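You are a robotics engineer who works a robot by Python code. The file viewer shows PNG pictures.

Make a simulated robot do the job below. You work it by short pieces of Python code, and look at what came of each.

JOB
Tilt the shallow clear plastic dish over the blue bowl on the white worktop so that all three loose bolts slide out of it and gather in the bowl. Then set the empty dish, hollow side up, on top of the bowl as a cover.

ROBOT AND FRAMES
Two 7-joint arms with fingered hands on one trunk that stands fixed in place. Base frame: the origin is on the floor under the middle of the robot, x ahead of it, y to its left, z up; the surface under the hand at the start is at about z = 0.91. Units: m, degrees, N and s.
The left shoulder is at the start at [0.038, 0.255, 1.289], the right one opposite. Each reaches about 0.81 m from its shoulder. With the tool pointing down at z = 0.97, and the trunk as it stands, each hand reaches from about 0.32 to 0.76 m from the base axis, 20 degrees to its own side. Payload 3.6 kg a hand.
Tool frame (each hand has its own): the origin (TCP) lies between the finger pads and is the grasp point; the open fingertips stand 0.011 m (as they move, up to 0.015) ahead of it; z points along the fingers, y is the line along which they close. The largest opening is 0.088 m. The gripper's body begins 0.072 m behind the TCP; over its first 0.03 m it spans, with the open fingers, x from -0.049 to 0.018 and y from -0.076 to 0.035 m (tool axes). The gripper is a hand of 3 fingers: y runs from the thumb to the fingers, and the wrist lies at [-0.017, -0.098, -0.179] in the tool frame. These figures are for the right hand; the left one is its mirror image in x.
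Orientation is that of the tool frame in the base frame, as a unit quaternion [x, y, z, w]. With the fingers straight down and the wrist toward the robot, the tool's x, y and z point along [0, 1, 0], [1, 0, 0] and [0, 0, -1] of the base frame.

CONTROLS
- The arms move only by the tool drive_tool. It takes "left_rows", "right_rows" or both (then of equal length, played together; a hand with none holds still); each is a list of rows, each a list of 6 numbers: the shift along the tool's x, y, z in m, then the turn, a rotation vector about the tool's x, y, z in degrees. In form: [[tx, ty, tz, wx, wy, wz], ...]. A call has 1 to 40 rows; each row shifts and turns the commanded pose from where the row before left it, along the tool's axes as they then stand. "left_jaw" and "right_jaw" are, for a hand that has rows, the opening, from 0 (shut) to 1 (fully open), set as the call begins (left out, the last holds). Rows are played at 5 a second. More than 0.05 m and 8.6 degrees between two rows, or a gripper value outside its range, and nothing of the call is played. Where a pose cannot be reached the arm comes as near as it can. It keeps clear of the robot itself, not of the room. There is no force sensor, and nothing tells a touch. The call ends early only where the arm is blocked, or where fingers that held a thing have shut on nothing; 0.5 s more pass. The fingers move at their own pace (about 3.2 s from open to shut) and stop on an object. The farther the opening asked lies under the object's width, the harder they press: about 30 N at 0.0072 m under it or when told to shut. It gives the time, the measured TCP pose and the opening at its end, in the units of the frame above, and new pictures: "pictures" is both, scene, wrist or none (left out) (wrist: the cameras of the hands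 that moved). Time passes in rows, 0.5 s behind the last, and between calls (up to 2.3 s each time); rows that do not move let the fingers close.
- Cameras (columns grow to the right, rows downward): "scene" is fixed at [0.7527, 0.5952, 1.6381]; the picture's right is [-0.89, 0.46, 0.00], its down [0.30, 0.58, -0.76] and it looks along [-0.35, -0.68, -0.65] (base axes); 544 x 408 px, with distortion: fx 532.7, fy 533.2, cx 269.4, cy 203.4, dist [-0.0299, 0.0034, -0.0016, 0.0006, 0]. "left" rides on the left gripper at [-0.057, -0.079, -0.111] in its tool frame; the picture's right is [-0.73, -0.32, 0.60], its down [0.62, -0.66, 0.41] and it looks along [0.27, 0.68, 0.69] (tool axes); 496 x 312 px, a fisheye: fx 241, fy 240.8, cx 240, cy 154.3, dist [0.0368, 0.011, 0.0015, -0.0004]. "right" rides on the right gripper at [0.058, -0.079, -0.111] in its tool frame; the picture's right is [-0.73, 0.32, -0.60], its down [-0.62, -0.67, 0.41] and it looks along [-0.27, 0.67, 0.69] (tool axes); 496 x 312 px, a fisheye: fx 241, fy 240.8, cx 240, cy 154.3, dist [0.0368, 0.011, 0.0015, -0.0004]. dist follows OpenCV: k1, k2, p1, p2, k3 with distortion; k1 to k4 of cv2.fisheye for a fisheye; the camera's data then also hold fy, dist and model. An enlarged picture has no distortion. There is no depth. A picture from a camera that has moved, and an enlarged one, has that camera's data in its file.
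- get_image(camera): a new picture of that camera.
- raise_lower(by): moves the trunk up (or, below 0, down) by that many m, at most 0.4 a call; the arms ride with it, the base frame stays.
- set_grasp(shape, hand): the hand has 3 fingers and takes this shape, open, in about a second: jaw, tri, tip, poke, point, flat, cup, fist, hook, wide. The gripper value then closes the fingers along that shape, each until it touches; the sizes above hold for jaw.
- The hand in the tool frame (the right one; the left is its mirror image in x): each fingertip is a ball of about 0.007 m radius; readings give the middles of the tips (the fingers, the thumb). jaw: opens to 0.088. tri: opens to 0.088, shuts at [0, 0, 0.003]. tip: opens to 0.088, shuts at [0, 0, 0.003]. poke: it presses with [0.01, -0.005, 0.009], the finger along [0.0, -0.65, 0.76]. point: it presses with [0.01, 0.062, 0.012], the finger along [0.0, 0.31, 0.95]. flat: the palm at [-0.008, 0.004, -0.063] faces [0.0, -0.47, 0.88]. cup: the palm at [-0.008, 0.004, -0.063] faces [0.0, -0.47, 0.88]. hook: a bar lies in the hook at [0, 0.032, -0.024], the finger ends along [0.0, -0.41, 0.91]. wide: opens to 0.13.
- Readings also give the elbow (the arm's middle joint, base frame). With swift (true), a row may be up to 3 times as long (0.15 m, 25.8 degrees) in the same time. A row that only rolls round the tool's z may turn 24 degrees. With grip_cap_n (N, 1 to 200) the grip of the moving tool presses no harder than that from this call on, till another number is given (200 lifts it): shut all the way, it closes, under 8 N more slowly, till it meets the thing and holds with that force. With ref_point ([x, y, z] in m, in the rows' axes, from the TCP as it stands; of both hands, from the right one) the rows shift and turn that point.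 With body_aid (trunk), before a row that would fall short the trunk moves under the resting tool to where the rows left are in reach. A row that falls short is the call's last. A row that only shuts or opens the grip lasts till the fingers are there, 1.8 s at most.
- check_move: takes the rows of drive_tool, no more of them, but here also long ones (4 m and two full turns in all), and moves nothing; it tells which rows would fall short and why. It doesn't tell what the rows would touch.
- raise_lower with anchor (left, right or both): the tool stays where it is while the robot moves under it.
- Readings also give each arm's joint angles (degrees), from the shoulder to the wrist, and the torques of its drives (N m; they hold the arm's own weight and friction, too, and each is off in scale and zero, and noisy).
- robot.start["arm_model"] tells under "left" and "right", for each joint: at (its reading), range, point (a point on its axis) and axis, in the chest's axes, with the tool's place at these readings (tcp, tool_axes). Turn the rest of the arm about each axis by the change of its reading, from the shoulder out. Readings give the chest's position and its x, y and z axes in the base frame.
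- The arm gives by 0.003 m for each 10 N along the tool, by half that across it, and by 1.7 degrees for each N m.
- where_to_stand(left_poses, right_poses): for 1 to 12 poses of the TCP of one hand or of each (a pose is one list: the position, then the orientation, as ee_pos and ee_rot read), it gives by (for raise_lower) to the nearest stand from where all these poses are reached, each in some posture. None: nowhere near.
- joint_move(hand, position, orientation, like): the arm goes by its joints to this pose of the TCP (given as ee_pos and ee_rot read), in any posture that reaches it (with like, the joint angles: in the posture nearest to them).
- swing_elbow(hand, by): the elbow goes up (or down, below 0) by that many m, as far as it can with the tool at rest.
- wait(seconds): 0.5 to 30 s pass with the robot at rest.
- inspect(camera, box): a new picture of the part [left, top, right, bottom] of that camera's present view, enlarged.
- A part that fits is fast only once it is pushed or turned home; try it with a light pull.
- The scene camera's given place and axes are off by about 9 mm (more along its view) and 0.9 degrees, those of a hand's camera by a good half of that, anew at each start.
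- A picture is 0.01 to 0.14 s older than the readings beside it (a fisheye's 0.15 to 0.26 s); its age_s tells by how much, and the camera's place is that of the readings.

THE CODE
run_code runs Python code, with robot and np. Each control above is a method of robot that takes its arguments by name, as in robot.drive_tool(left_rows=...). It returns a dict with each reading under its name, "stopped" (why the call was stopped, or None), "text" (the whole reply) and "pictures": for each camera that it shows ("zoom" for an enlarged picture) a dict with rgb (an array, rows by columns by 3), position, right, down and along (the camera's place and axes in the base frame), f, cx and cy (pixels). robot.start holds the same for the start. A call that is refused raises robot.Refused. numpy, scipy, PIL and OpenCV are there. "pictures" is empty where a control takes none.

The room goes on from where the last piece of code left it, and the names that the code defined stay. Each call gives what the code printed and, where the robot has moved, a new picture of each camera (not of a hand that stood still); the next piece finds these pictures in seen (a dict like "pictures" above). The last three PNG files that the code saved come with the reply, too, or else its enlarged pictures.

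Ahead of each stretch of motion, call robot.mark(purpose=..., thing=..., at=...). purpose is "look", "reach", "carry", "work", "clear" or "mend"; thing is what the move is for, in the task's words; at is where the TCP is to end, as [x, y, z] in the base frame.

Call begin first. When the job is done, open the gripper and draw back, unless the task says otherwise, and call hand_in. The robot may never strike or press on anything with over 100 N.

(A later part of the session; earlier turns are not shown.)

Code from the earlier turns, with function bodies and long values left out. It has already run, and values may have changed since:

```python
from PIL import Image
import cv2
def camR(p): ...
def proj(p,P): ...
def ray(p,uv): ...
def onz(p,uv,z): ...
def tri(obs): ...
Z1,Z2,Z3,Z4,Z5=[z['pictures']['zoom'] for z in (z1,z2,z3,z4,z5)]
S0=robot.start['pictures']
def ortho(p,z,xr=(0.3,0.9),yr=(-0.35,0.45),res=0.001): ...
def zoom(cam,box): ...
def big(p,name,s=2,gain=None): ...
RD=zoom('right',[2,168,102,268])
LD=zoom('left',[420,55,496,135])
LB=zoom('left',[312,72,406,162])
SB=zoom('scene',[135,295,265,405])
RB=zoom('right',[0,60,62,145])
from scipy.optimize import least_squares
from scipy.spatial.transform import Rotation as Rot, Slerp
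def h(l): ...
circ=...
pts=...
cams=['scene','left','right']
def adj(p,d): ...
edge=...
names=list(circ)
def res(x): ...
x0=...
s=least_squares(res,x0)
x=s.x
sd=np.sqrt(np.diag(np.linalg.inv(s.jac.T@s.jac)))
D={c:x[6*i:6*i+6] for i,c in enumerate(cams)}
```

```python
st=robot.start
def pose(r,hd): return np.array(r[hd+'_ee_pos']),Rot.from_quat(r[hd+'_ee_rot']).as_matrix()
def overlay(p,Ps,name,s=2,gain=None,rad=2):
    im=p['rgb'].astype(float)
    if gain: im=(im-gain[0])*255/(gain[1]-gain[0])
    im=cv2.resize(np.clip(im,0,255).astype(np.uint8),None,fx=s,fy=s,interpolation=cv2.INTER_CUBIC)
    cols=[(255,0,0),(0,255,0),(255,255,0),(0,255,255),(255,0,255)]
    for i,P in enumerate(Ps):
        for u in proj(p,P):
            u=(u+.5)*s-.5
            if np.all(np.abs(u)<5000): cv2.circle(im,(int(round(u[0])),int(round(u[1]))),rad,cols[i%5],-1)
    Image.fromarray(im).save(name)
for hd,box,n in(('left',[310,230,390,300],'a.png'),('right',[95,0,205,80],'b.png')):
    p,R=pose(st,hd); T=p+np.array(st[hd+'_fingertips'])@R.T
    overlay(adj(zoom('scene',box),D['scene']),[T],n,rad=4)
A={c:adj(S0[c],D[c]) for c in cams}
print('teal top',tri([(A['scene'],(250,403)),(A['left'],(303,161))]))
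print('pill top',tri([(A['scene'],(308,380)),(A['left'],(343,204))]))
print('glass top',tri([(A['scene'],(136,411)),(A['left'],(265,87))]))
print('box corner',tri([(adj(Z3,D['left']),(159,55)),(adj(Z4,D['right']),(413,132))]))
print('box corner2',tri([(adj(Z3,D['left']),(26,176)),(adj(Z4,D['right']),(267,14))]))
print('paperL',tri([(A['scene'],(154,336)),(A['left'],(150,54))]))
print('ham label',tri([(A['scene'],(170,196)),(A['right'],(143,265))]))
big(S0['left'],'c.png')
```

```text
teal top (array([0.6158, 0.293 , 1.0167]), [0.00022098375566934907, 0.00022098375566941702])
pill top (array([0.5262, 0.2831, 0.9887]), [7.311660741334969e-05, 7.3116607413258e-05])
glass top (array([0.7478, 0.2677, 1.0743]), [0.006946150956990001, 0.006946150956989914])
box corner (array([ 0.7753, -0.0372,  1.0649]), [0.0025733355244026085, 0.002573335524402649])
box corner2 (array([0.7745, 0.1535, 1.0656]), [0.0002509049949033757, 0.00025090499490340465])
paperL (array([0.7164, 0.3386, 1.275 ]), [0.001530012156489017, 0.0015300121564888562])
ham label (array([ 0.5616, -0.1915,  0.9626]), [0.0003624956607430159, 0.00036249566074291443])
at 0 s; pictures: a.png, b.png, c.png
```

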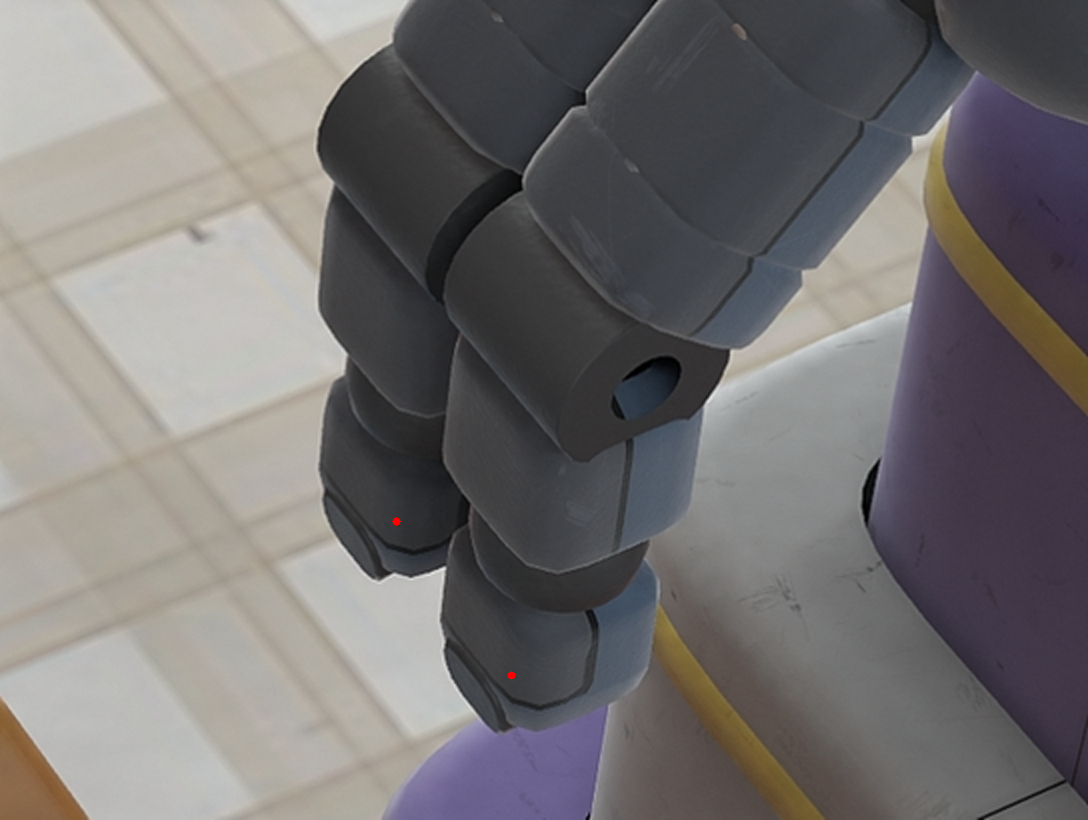

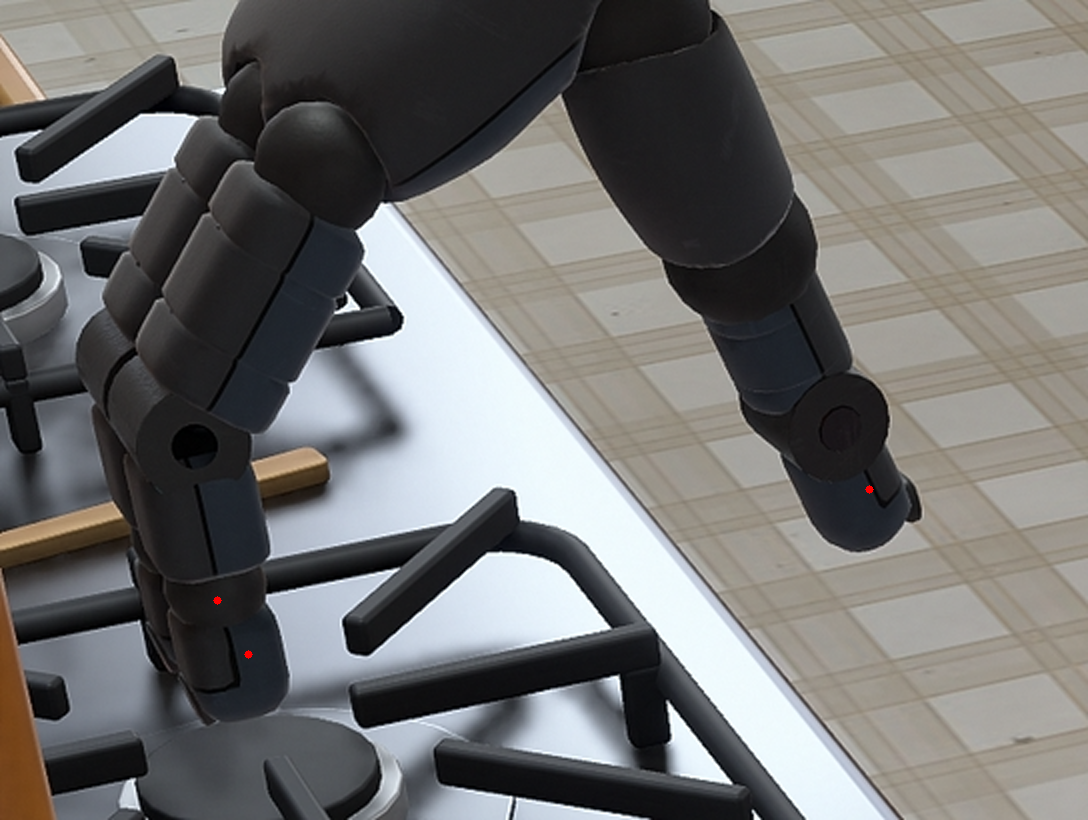

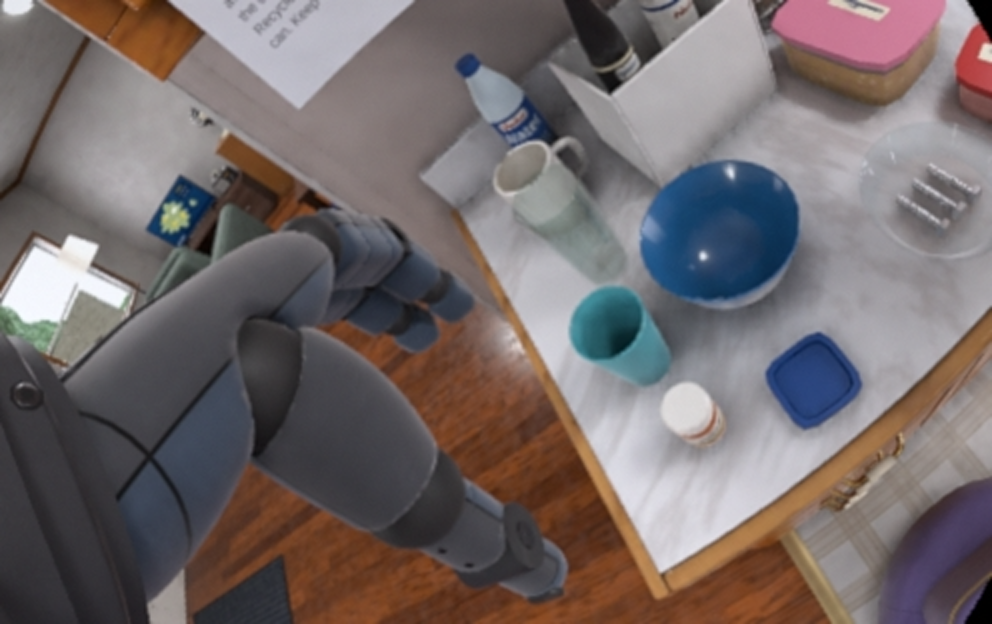

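```python
DC=np.array([0.540,-0.0224,0.9447]); BC=np.array([0.6371,0.1662,0.9895]); RDm=0.0767
def Rz(a): return Rot.from_euler('z',a,degrees=True).as_matrix()
def Rx(a): return Rot.from_euler('x',a,degrees=True).as_matrix()
def Ry(a): return Rot.from_euler('y',a,degrees=True).as_matrix()
def graspT(al=30,s=0.014):
    a=np.radians(al); R=np.array([[0,1,0],[np.cos(a),0,np.sin(a)],[np.sin(a),0,-np.cos(a)]]).T
    pin=np.array([-(0.0755-0.5*s),0,-0.866*s]); return pin-0.003*R[:,2],R
def tool_from_dish(c,Rd,G): return c+Rd@G[0],Rd@G[1]
def rows_from(p,R,poses):
    rows=[]
    for q,Q in poses:
        rows.append([float(v) for v in np.r_[R.T@(q-p),Rot.from_matrix(R.T@Q).as_rotvec(degrees=True)]]); p,R=q,Q
    return rows
def pour_dish(az,th,off=-0.015,zl=1.0):
    Rd=Rz(az)@Rx(-th); lip=BC+Rz(az)@np.array([0,off,0]); lip[2]=zl
    return lip-Rd@np.array([0,RDm,0]),Rd
G=graspT()
for hd,az0,az1 in(('right',15,15),('right',20,35),('right',30,50),('right',30,65),('left',-20,0),('left',-30,-20)):
    g=tool_from_dish(DC,Rz(az0),G)
    P=[(g[0]-0.06*g[1][:,2],g[1]),g,(g[0]+[0,0,.1],g[1])]
    for th,zl in((0,1.05),(45,1.01),(75,1.0),(105,1.0),(0,1.05)): P.append(tool_from_dish(*pour_dish(az1,th,zl=zl),G))
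    P.append(tool_from_dish(BC+[0,0,.012],Rz(az1),G))
    r=robot.check_move(**{hd+'_rows':rows_from(*pose(st,hd),P)})
    print(hd,az0,az1,r['text'],'\n')
print(r.keys())
```

```text
right 15 15 right hand would fall short: row 1, 2, 3, 4, 6, 7, 8 (row 1: joint 3, 5 at its end (1 is at the shoulder); short by 0.068 m and 7.0 degrees; another posture of the arm reaches the last pose; with body_aid the robot looks for a place from which the rows are in reach)
right fingertips at the last pose, as now bent (base frame): [[0.61, 0.169, 1.016], [0.615, 0.149, 1.016], [0.526, 0.136, 0.967]] 

right 20 35 right hand would fall short: row 1, 2, 3, 4, 5, 7, 8, 9 (row 1: joint 5 at its end (1 is at the shoulder); short by 0.083 m and 10.0 degrees; another posture of the arm reaches the last pose; with body_aid the robot looks for a place from which the rows are in reach)
right fingertips at the last pose, as now bent (base frame): [[0.61, 0.16, 1.016], [0.621, 0.143, 1.016], [0.542, 0.1, 0.967]] 

right 30 50 right hand would fall short: row 1, 2, 3, 4, 5, 6, 7, 8 (row 1: joint 5 at its end (1 is at the shoulder); short by 0.079 m and 10.0 degrees; another posture of the arm reaches the last pose; with body_aid the robot looks for a place from which the rows are in reach)
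right fingertips at the last pose, as now bent (base frame): [[0.612, 0.153, 1.016], [0.628, 0.14, 1.016], [0.562, 0.078, 0.967]] 

right 30 65 right hand would fall short: row 1, 2, 3, 4, 5, 6, 7, 8, 9 (row 1: joint 5 at its end (1 is at the shoulder); short by 0.079 m and 10.0 degrees; another posture of the arm reaches the last pose; with body_aid the robot looks for a place from which the rows are in reach)
right fingertips at the last pose, as now bent (base frame): [[0.616, 0.147, 1.016], [0.634, 0.139, 1.016], [0.588, 0.062, 0.967]] 

left -20 0 every row is in reach
left fingertips at the last pose, as now bent (base frame): [[0.611, 0.156, 1.016], [0.611, 0.176, 1.016], [0.522, 0.166, 0.967]] 

left -30 -20 every row is in reach
left fingertips at the last pose, as now bent (base frame): [[0.609, 0.164, 1.016], [0.616, 0.183, 1.016], [0.528, 0.204, 0.967]] 

dict_keys(['stopped', 'text', 'every row is in reach', 'left fingertips at the last pose, as now bent (base frame)', 'pictures'])
at 0 s; pictures: scene
```

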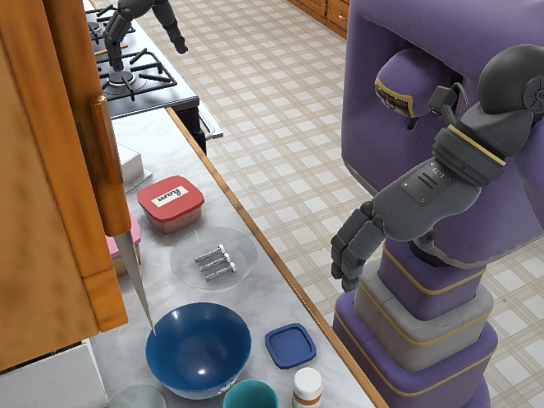

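```python
def ease(n):
    t=np.arange(1,n+1)/n; return t*t*(3-2*t)
def bez(ctrl,s):
    c=[np.array(a,float) for a in ctrl]
    while len(c)>1: c=[(1-s)*a+s*b for a,b in zip(c[:-1],c[1:])]
    return c[0]
def path(a,b,n,via=()):
    sl=Slerp([0,1],Rot.from_matrix([a[1],b[1]]))
    return [(bez([a[0],*via,b[0]],s),sl(min(s,1)).as_matrix()) for s in ease(n)]
def show(r):
    for k in ('stopped','time_s','left_ee_pos','left_ee_rot','left_opening','left_fingertips','left_joint angles','left_joint torques','left_elbow','chest position'): print(k,r.get(k))
last=st
def go(poses,frm=None,**kw):
    global last,cmd
    rows=rows_from(*(frm or pose(last,'left')),poses)
    a=np.array(rows); print('max step',np.linalg.norm(a[:,:3],axis=1).max(),np.linalg.norm(a[:,3:],axis=1).max())
    last=robot.drive_tool(left_rows=rows,**kw); cmd=poses[-1]; show(last)
    p,R=pose(last,'left'); print('err',p-cmd[0],Rot.from_matrix(cmd[1].T@R).as_rotvec(degrees=True))
    return last
az0=-20
g=tool_from_dish(DC,Rz(az0),G); pre=(g[0]-0.055*g[1][:,2],g[1])
P=path(pose(st,'left'),pre,16,via=[pre[0]-0.07*g[1][:,2]+[0.02,0.02,0]])
print(robot.check_move(left_rows=rows_from(*pose(st,'left'),P))['text'])
robot.mark(purpose='reach',thing='shallow clear plastic dish',at=[float(v) for v in g[0]])
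go(P,left_jaw=0.24)
```

```text
every row is in reach
left fingertips at the last pose, as now bent (base frame): [[0.486, -0.015, 1.007], [0.493, 0.004, 1.007], [0.406, 0.025, 0.958]]
max step 0.04409433047344224 3.350680942185342
stopped None
time_s 4.2
left_ee_pos [0.4458, 0.0106, 0.9852]
left_ee_rot [0.792, 0.554, 0.146, 0.211]
left_opening 0.0206
left_fingertips [[-0.01, 0.0178, 0.0027], [0.0101, 0.0174, 0.0028], [0.0006, -0.0189, 0.0021]]
left_joint angles [36.0, 25.1, -70.4, 118.6, -16.8, -67.5, 63.4]
left_joint torques [8.87, -0.01, 4.3, 3.65, -0.46, 0.19, 0.21]
left_elbow [0.2062, 0.3651, 1.0509]
chest position [0.023, -0.0008, 1.2898]
err [-0.0026 -0.0003  0.0024] [ 0.2654 -0.1718  0.0088]
at 4 s; pictures: scene, left
```

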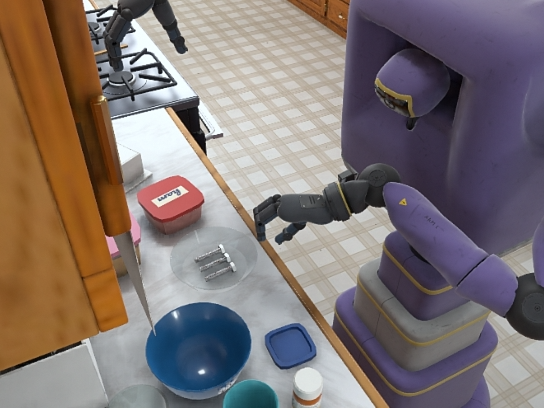

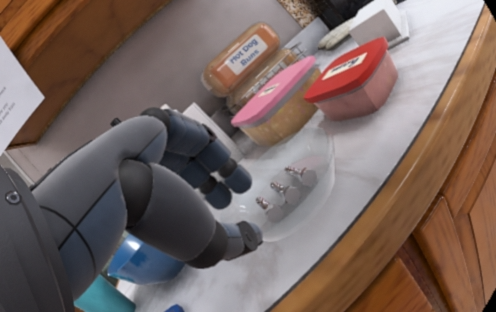

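```python
R0L=pose(st,'left')[1]
def adjL(p,Rt,d=None):
    d=D['left'] if d is None else d
    M=Rt@R0L.T; return adj(p,np.r_[M@d[:3],M@d[3:]])
def circle(c,r,Rd=np.eye(3),n=48):
    t=np.linspace(0,2*np.pi,n,endpoint=False); return c+np.c_[r*np.cos(t),r*np.sin(t),0*t]@Rd.T
def tips(r):
    p,R=pose(r,'left'); return p+np.array(r['left_fingertips'])@R.T
r1=last; p1,R1=pose(last,'left')
L1=zoom('left',[195,115,345,265]); S1=zoom('scene',[165,180,320,300])
Ps=[circle(DC,RDm),circle(np.array([.540,-.0224,.9139]),.0589),tips(last)]
overlay(adjL(L1,R1),Ps,'a.png',gain=(40,220)); big(L1,'b.png',gain=(90,220)); overlay(adj(S1,D['scene']),Ps,'c.png')
print(L1['position'],p1+R1@np.array([-0.057,-0.079,-0.111]))
```

```text
[ 0.3102 -0.0007  1.0422] [ 0.3101 -0.0003  1.0425]
at 4 s; pictures: a.png, b.png, c.png
```

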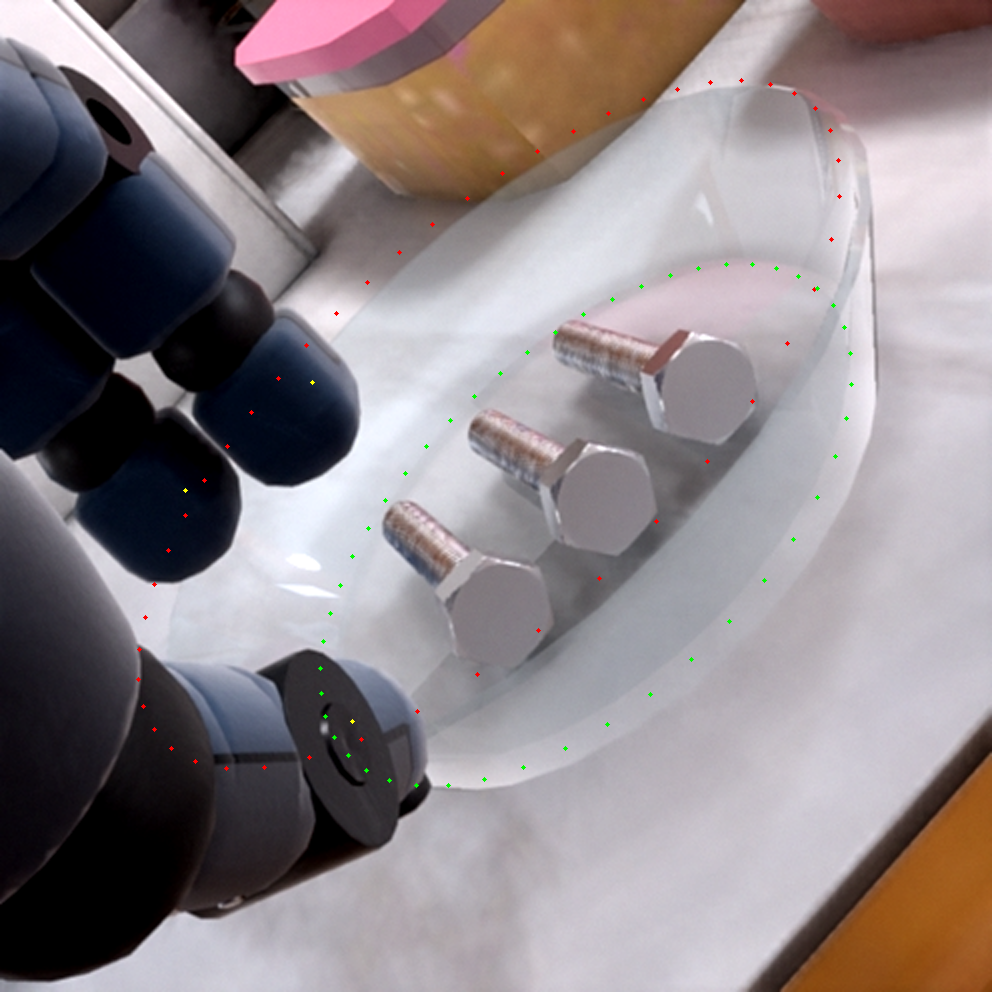

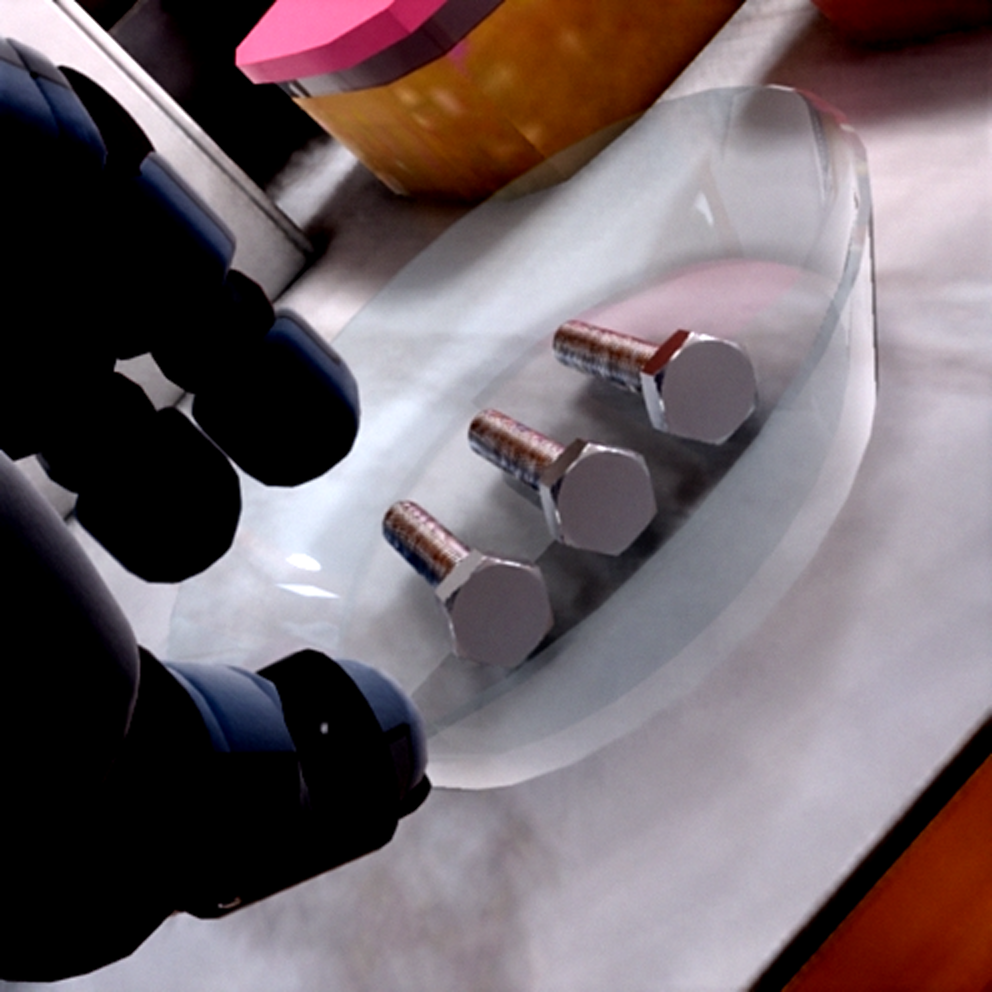

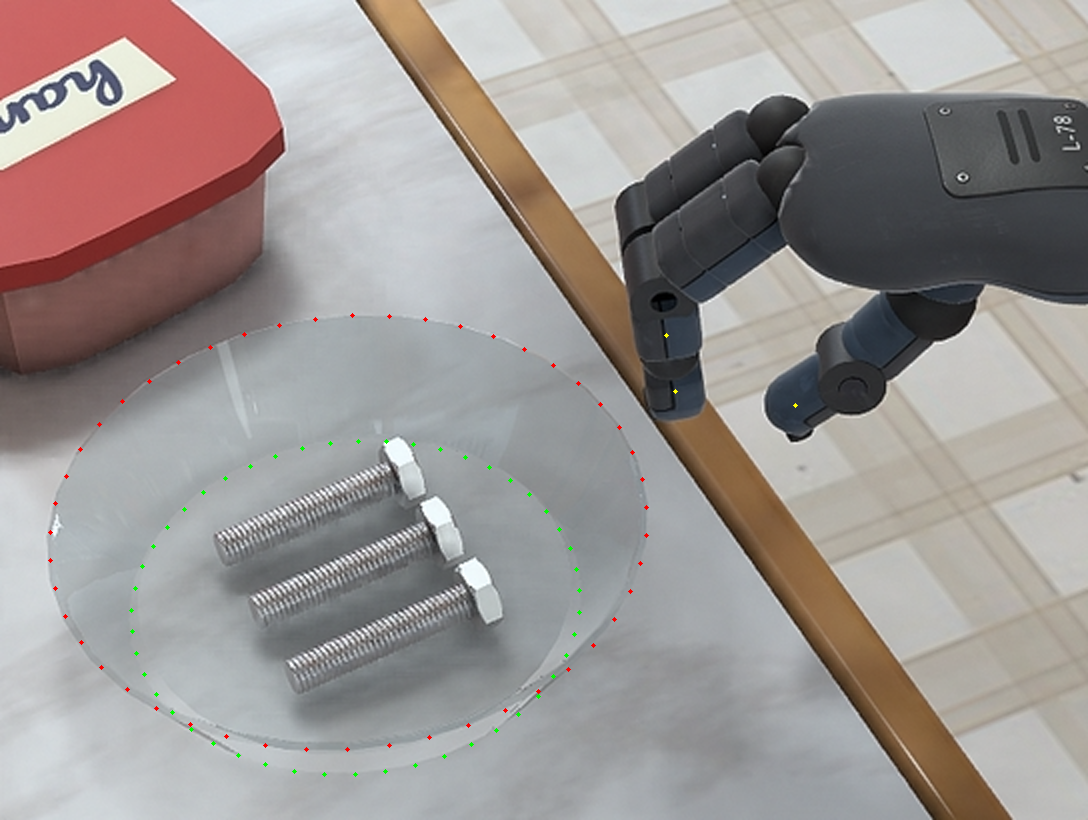

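```python
L1['Rt']=R1
def AD(c,p,Dd): return adjL(p,p['Rt'],Dd[c]) if 'Rt' in p else adj(p,Dd[c])
circ['drim'].append(('left',L1,h([(170,630),(180,582),(335,337),(400,268),(490,198),(580,143),(660,102),(715,88),(780,86),(830,105),(858,133),(870,190),(862,260),(835,335),(785,425),(690,535),(600,620),(510,690),(440,735)])))
circ['dout'].append(('left',L1,h([(872,430),(845,505),(800,575),(730,650),(650,715),(570,763),(510,783),(460,790)])))
edge.append(('left',L1,h([(990,714),(750,990)])))
pts[0].append(('left',L1,h((570,341))));pts[1].append(('left',L1,h((486,429))));pts[2].append(('left',L1,h((401,520))))
T1=tips(r1)
tipobs=[('left',L1,h((285,413)),T1[0]),('left',L1,h((168,510)),T1[1]),('left',L1,h((355,735)),T1[2]),('scene',S1,h((677,394)),T1[1]),('scene',S1,h((792,405)),T1[2])]
def res(x):
    Dd={c:x[6*i:6*i+6] for i,c in enumerate(cams)}; r=[]
    for c in cams:
        s=1 if c=='scene' else .55
        r+=list(Dd[c][:3]/(0.006*s))+list(Dd[c][3:]/np.radians(.6*s))
    e=x[-6:]; r+=list(e[:3]/0.001)+list(e[3:]/np.radians(.2))
    def AA(c,p):
        q=AD(c,p,Dd); return adj(q,e) if p is L1 else q
    o=18
    for n in names:
        cx,cy,cz,R=x[o:o+4];o+=4
        for c,p,uv in circ[n]:
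            P=onz(AA(c,p),uv,cz); r+=list((np.hypot(P[:,0]-cx,P[:,1]-cy)-R)/0.0007)
    for ob in pts:
        X=x[o:o+3];o+=3
        for c,p,uv in ob:
            q=AA(c,p); r+=list(np.cross(X-q['position'],ray(q,uv)[0])/0.0007)
    xe,zt,sl=x[o:o+3]
    for c,p,uv in edge:
        P=onz(AA(c,p),uv,zt); r+=list((P[:,0]-xe-sl*P[:,1])/0.001)
    for c,p,uv,X in tipobs:
        q=AD(c,p,Dd); r+=list(np.cross(X-q['position'],ray(q,uv)[0])/0.0015)
    r+=list((x[18:20]-x[22:24])/0.0005)+list((x[18:20]-x[26:28])/0.0005)+[(zt-x[28])/0.001]
    return np.array(r)
s=least_squares(res,np.r_[x0,np.zeros(6)],loss='soft_l1'); x=s.x
print(s.cost,len(s.fun)); print(x[:18].reshape(3,6)); print(x[18:34].reshape(4,4)); print(x[34:])
sd=np.sqrt(np.diag(np.linalg.inv(s.jac.T@s.jac))); print(sd[18:34].reshape(4,4)); print(s.fun[-20:-5].reshape(5,3)*1.5)
D={c:x[6*i:6*i+6] for i,c in enumerate(cams)}
```

```text
53.20714357234763 282
[[ 0.0012  0.004  -0.0121  0.0057  0.0065  0.0035]
 [-0.0015 -0.0058  0.0049  0.005  -0.0053 -0.0095]
 [ 0.0015 -0.0026  0.0001 -0.0056 -0.0008 -0.004 ]]
[[ 0.5388 -0.0272  0.9411  0.0774]
 [ 0.5393 -0.027   0.9151  0.0575]
 [ 0.5387 -0.0271  0.9111  0.0596]
 [ 0.6379  0.1625  0.9857  0.0744]]
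[ 0.567  -0.0502  0.9208  0.567  -0.0254  0.9208  0.5668 -0.0004  0.921
  0.4389  0.9105 -0.0008  0.0001  0.0002  0.0007 -0.0002  0.0012  0.0015]
[[0.0011 0.0015 0.0014 0.0003]
 [0.0011 0.0015 0.0016 0.0003]
 [0.0011 0.0015 0.0016 0.0005]
 [0.0011 0.0013 0.0014 0.0003]]
[[ 0.6584 -0.2318  1.8696]
 [ 0.2754 -0.3919  0.6721]
 [-0.8489  0.8548 -1.2481]
 [ 0.7177 -0.16   -0.1795]
 [-0.1305 -0.682   0.674 ]]
at 4 s; pictures: none, as the robot has not moved
```

```python
DC=np.array([0.5388,-0.0272,0.9411]); BC=np.array([0.6379,0.1625,0.9857]); RDm=0.0774; RB=0.0744
G=graspT(30,0.013)
g=tool_from_dish(DC,Rz(az0),G); print(g[0])
a=pose(last,'left')
go(path(a,g,7,via=[g[0]-0.03*g[1][:,2]]),left_jaw=0.17)
def look(lbox,sbox,Ps,gl=(40,220)):
    global LZ,SZ
    p,R=pose(last,'left')
    LZ=adjL(zoom('left',lbox),R); SZ=adj(zoom('scene',sbox),D['scene'])
    overlay(LZ,Ps,'a.png',gain=gl); overlay(SZ,Ps,'b.png')
look([170,95,360,285],[165,190,310,300],[circle(DC,RDm),tips(last)])
print(tips(last))
```

```text
[ 0.4726 -0.0031  0.9324]
max step 0.012922377170102466 0.06731153480097486
stopped None
time_s 5.9
left_ee_pos [0.4741, -0.0038, 0.9315]
left_ee_rot [0.79, 0.555, 0.148, 0.213]
left_opening 0.0148
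left_fingertips [[-0.0099, 0.0151, 0.003], [0.0094, 0.0156, 0.0026], [0.0005, -0.0158, 0.0029]]
left_joint angles [34.9, 21.2, -71.7, 104.6, -22.2, -57.7, 68.5]
left_joint torques [9.9, -1.14, 3.96, 3.82, -0.54, 0.24, 0.23]
left_elbow [0.2038, 0.3432, 1.0405]
chest position [0.0232, -0.0009, 1.2895]
err [ 0.0015 -0.0007 -0.0009] [-0.0745 -0.0592 -0.1943]
[[ 0.4844 -0.018   0.9365]
 [ 0.4912  0.      0.937 ]
 [ 0.4628  0.0008  0.9211]]
at 6 s; pictures: scene, left, a.png, b.png
```

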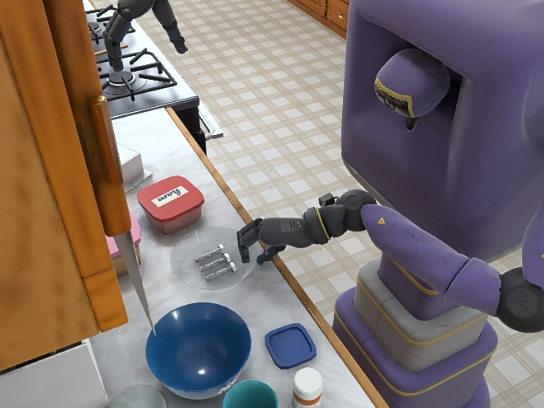

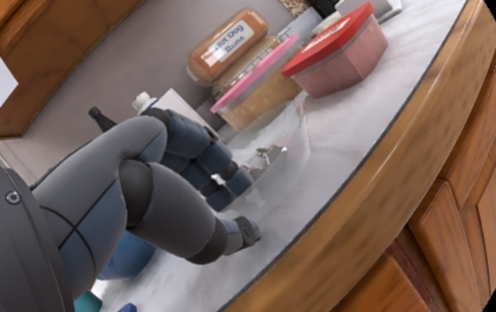

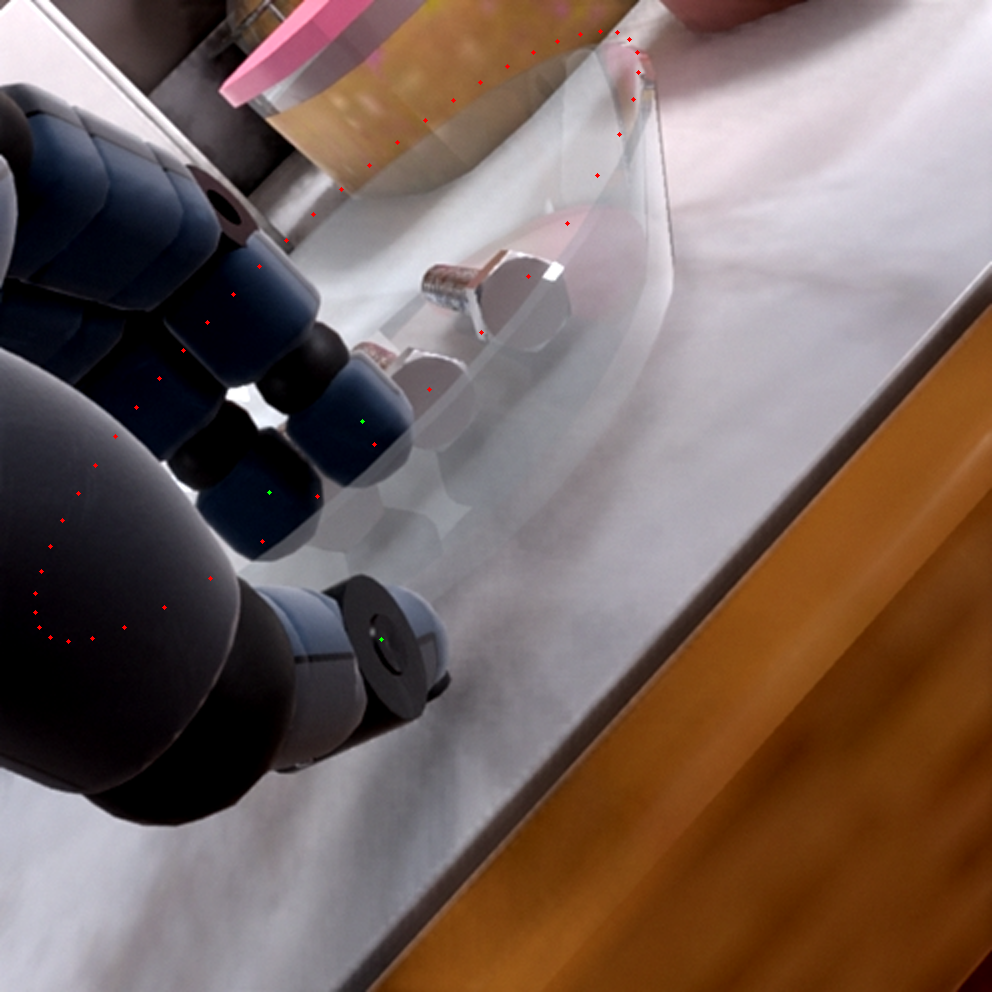

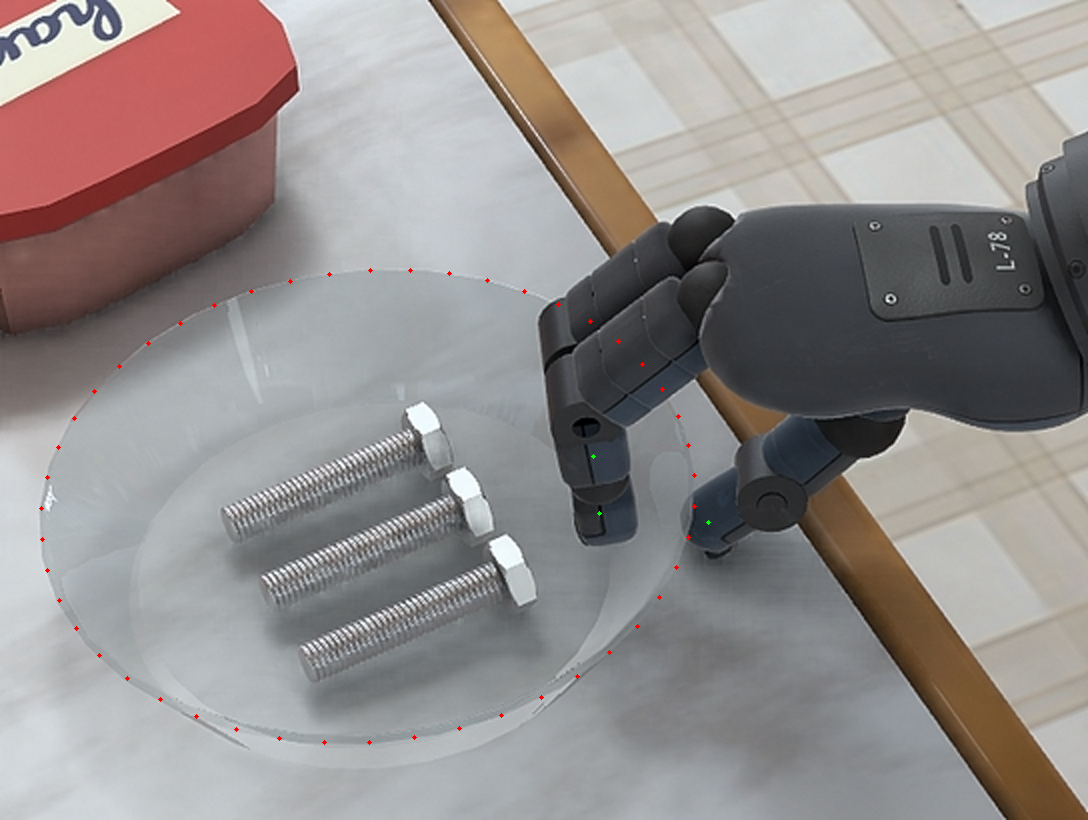

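```python
def dist_curve(p,uv,P):
    q=proj(p,P); a=q; b=np.roll(q,-1,0); out=[]
    for u in uv:
        t=np.clip(((u-a)*(b-a)).sum(1)/((b-a)**2).sum(1),0,1); d=u-(a+t[:,None]*(b-a)); n=np.linalg.norm(d,axis=1); i=n.argmin()
        e=(b-a)[i]; out.append(n[i]*np.sign(e[0]*d[i,1]-e[1]*d[i,0]))
    return np.array(out)
HD=0.030
rim=h([(300,252),(355,198),(430,130),(490,88),(560,56),(610,42),(645,53),(654,85),(635,140),(590,210),(545,280),(465,375),(410,432),(345,490),(290,537),(245,567)])
bot=h([(674,280),(660,330),(620,410),(570,480),(500,545)])
p,R=pose(last,'left')
def f(v):
    c=DC+v[:3]
    return np.r_[dist_curve(LZ,rim,circle(c,RDm,n=180)),dist_curve(LZ,bot,circle(c-[0,0,HD],.0596,n=180))*.5]
s2=least_squares(f,np.zeros(3),loss='soft_l1',x_scale=.001); print(s2.x,s2.fun)
c=DC+s2.x; u=Rz(az0)[:,0]
print('rim in tool',R.T@(c-RDm*u-p))
```

```text
[ 0.0052 -0.0029 -0.0045] [-2.8581 -1.8569  0.7403  1.0106 -1.2194 -0.8561 -0.0322  1.122  -0.3671
 -3.1647 -1.1468 -0.6367 -0.2212 -0.5979  0.4534 -0.4221  1.113   1.2787
  2.1768  3.0355  2.1114]
rim in tool [-0.0009  0.0002 -0.0057]
at 6 s; pictures: none, as the robot has not moved
```

```python
last=robot.drive_tool(left_rows=[[0,0,0.003,0,0,0],[0]*6,[0]*6,[0]*6],left_jaw=0); show(last)
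look([170,95,360,285],[165,190,310,300],[circle(DC,RDm),tips(last)])
```

```text
stopped None
time_s 7.2
left_ee_pos [0.475, -0.0049, 0.928]
left_ee_rot [0.79, 0.555, 0.148, 0.213]
left_opening 0.0005
left_fingertips [[-0.0103, 0.0083, 0.0032], [0.0106, 0.008, 0.0031], [0.0004, -0.0051, 0.0018]]
left_joint angles [34.8, 21.0, -71.6, 104.0, -22.5, -57.2, 68.7]
left_joint torques [9.42, -1.17, 4.01, 3.66, -0.64, 0.37, 0.28]
left_elbow [0.209, 0.3417, 1.0368]
chest position [0.0233, -0.0008, 1.2894]
at 7 s; pictures: scene, left, a.png, b.png
```

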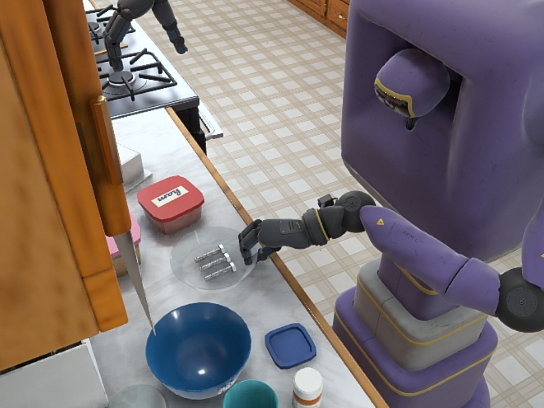

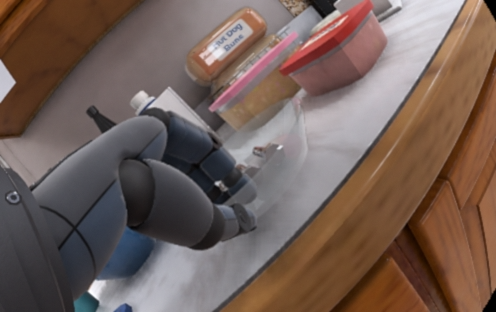

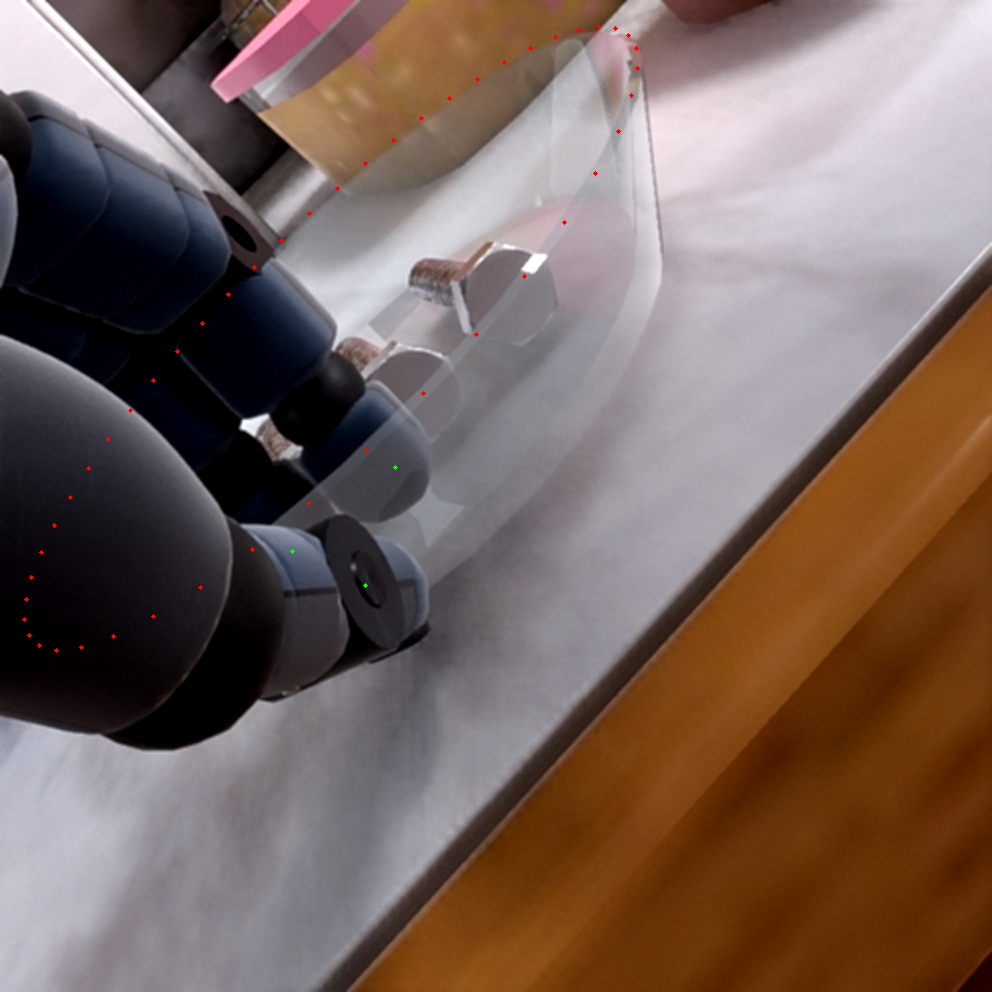

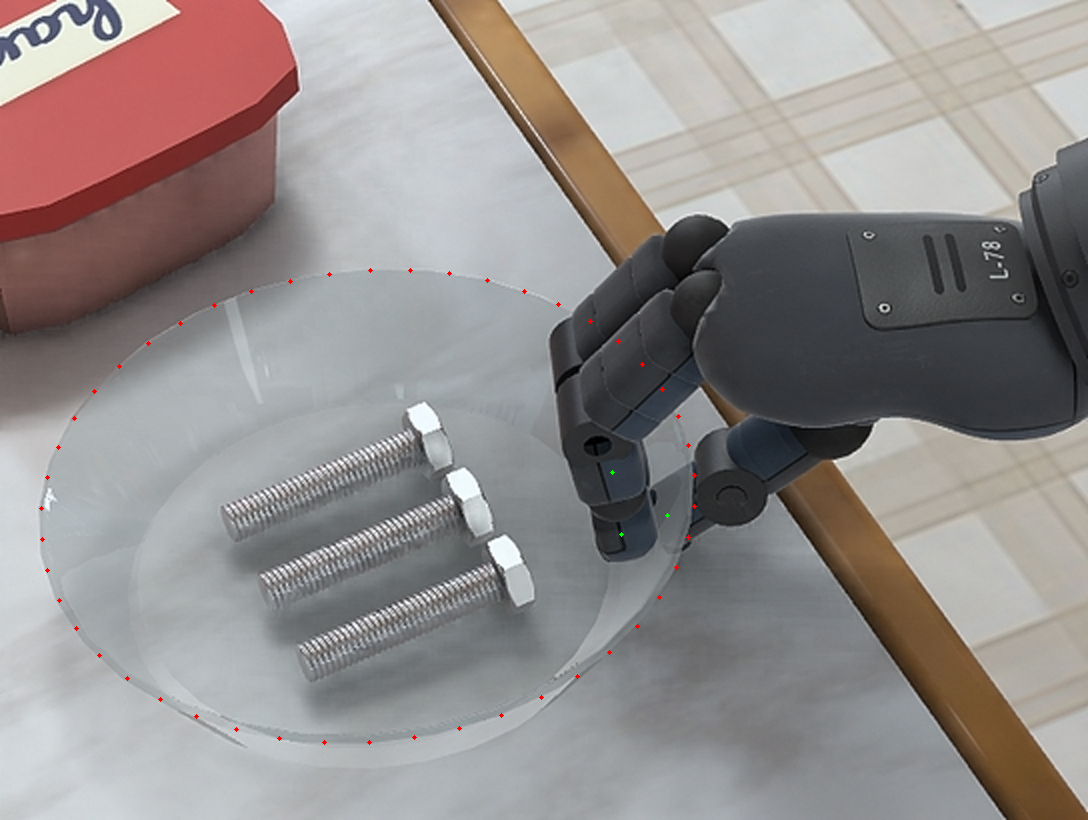

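```python
a=pose(last,'left'); gp=a
G=(Rz(az0).T@(a[0]-DC),Rz(az0).T@a[1])
def dish_from_tool(t,G):
    Rd=t[1]@G[1].T; return t[0]-Rd@G[0],Rd
robot.mark(purpose='carry',thing='shallow clear plastic dish with the three bolts',at=[0.57,0.085,1.04])
go(path(a,(a[0]+[0,0,0.04],a[1]),7))
c,Rd=dish_from_tool(pose(last,'left'),G)
look([170,95,360,285],[160,175,305,285],[circle(c,RDm,Rd),tips(last)])
```

```text
max step 0.008513119533527735 0.0
stopped None
time_s 8.9
left_ee_pos [0.4769, -0.005, 0.9698]
left_ee_rot [0.791, 0.555, 0.147, 0.213]
left_opening 0.0001
left_fingertips [[-0.0104, 0.0083, 0.0041], [0.0104, 0.0087, 0.004], [0.0006, -0.0036, 0.0024]]
left_joint angles [38.2, 21.5, -70.7, 109.8, -16.9, -62.9, 64.9]
left_joint torques [10.82, -0.85, 4.34, 4.12, -0.7, 0.41, 0.31]
left_elbow [0.2218, 0.3432, 1.0524]
chest position [0.0233, -0.0009, 1.29]
err [ 0.0019 -0.0001  0.0018] [ 0.088  -0.1075  0.0392]
at 9 s; pictures: scene, left, a.png, b.png
```

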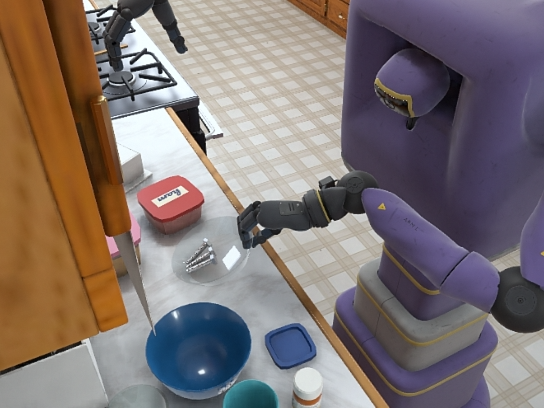

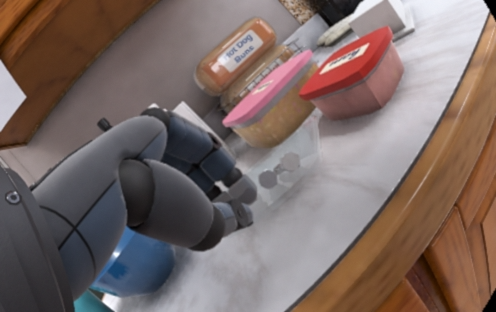

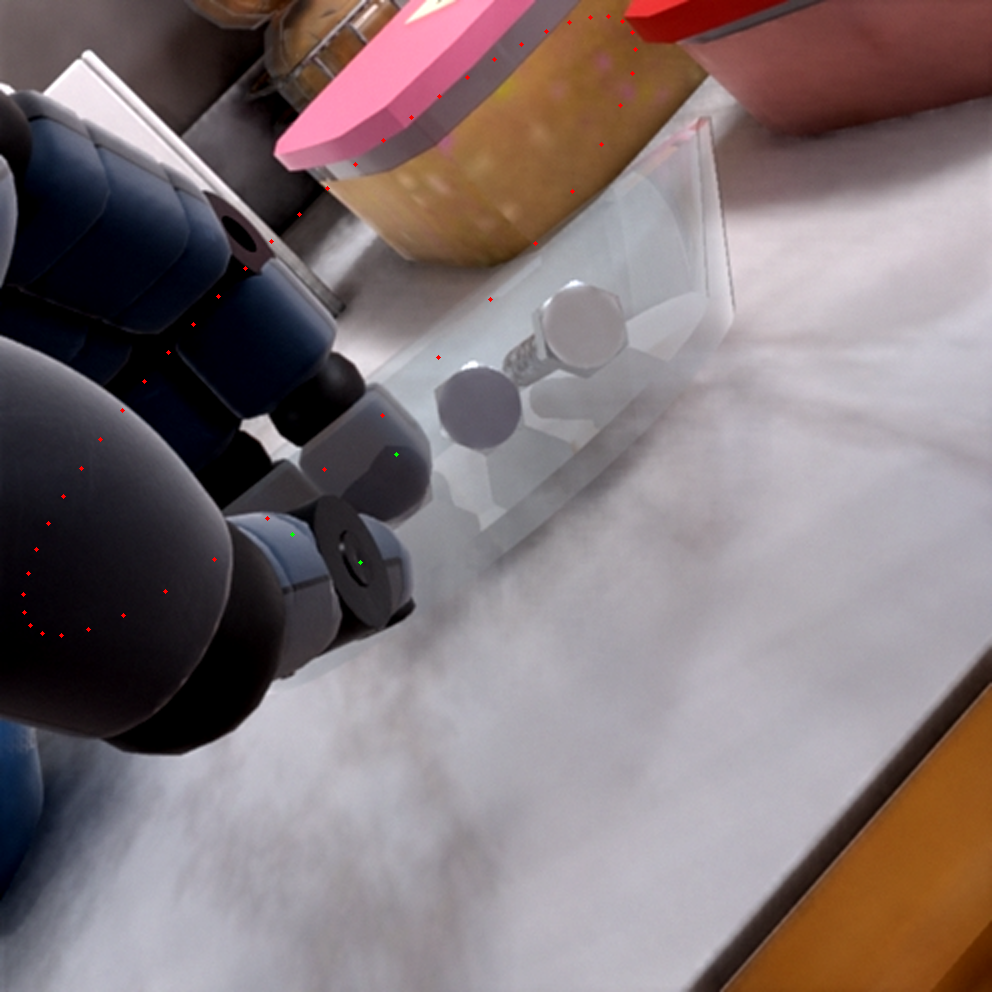

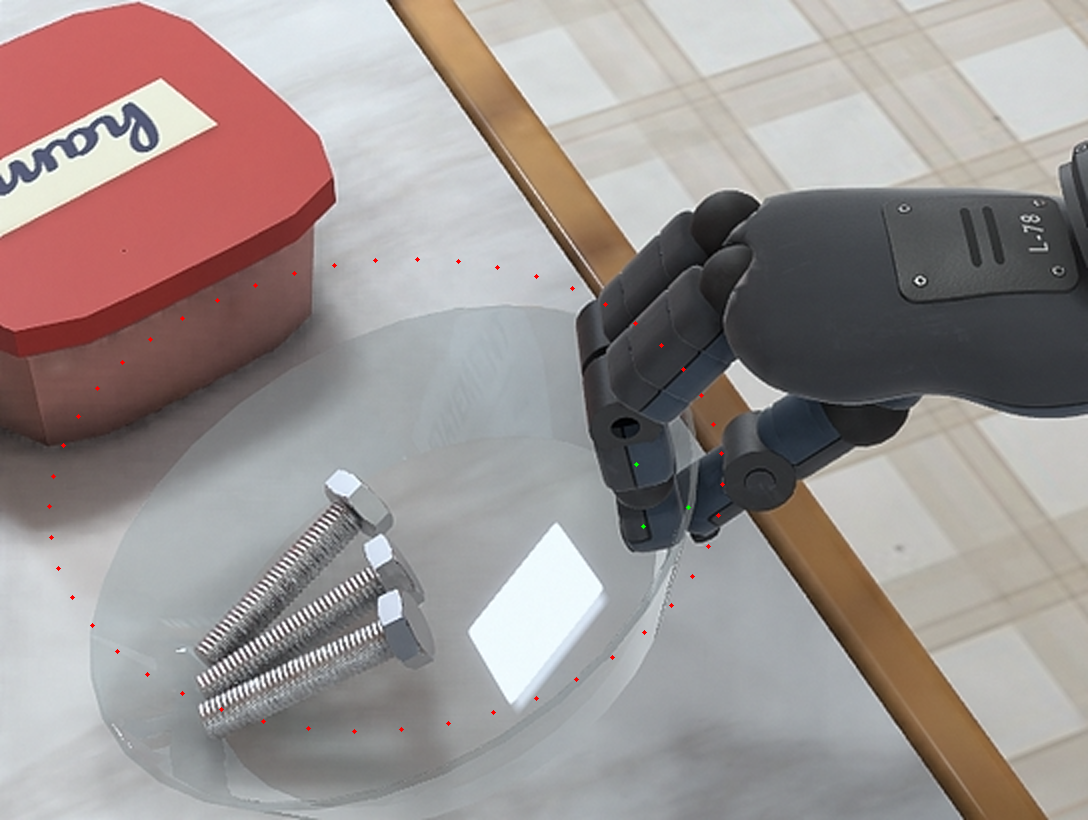

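```python
def fitdish(obs,c0,R0):
    def f(v):
        c=c0+v[:3]; Rd=R0@Rot.from_rotvec([v[3],v[4],0]).as_matrix(); r=[]
        for p,uv,kind in obs:
            P=circle(c,RDm,Rd,180) if kind=='rim' else circle(c-HD*Rd[:,2],.0596,Rd,180)
            r+=list(dist_curve(p,uv,P)*np.linalg.norm(c-p['position'])/p['f']*1000)
        return np.array(r)
    s=least_squares(f,np.zeros(5),loss='soft_l1',x_scale=[.001]*3+[.01]*2)
    c=c0+s.x[:3]; Rd=R0@Rot.from_rotvec([s.x[3],s.x[4],0]).as_matrix()
    print('rms mm',np.sqrt((s.fun**2).mean()),'c',c,'yaw,pitch,roll',Rot.from_matrix(Rd).as_euler('ZYX',degrees=True))
    return c,Rd
obs=[(SZ,h([(575,312),(500,305),(420,311),(340,340),(250,393),(170,470),(115,552),(91,630),(95,700),(135,768),(200,803),(290,808),(390,790),(500,742),(590,665),(660,580),(697,470)]),'rim'),
(LZ,h([(708,118),(670,136),(570,212),(440,318),(370,375),(275,455)]),'rim'),
(LZ,h([(735,312),(700,372),(640,440),(560,512),(480,568),(330,665)]),'bot')]
c,Rd=fitdish(obs,c+[0,0,-.025],Rd@Ry(18))
print('lowest',circle(c-HD*Rd[:,2],.0596,Rd)[:,2].min())
p,R=pose(last,'left'); print('rim in tool',R.T@(c-RDm*Rd[:,0]-p))
big(zoom('scene',[228,205,283,255]),'a.png'); big(zoom('left',[190,150,270,240]),'b.png',gain=(0,170))
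```

```text
rms mm 0.7984953064306974 c [ 0.5411 -0.0297  0.9603] yaw,pitch,roll [-20.1029  19.0588   1.1007]
lowest 0.9124431522862722
rim in tool [-0.0012  0.004  -0.0158]
at 9 s; pictures: a.png, b.png
```

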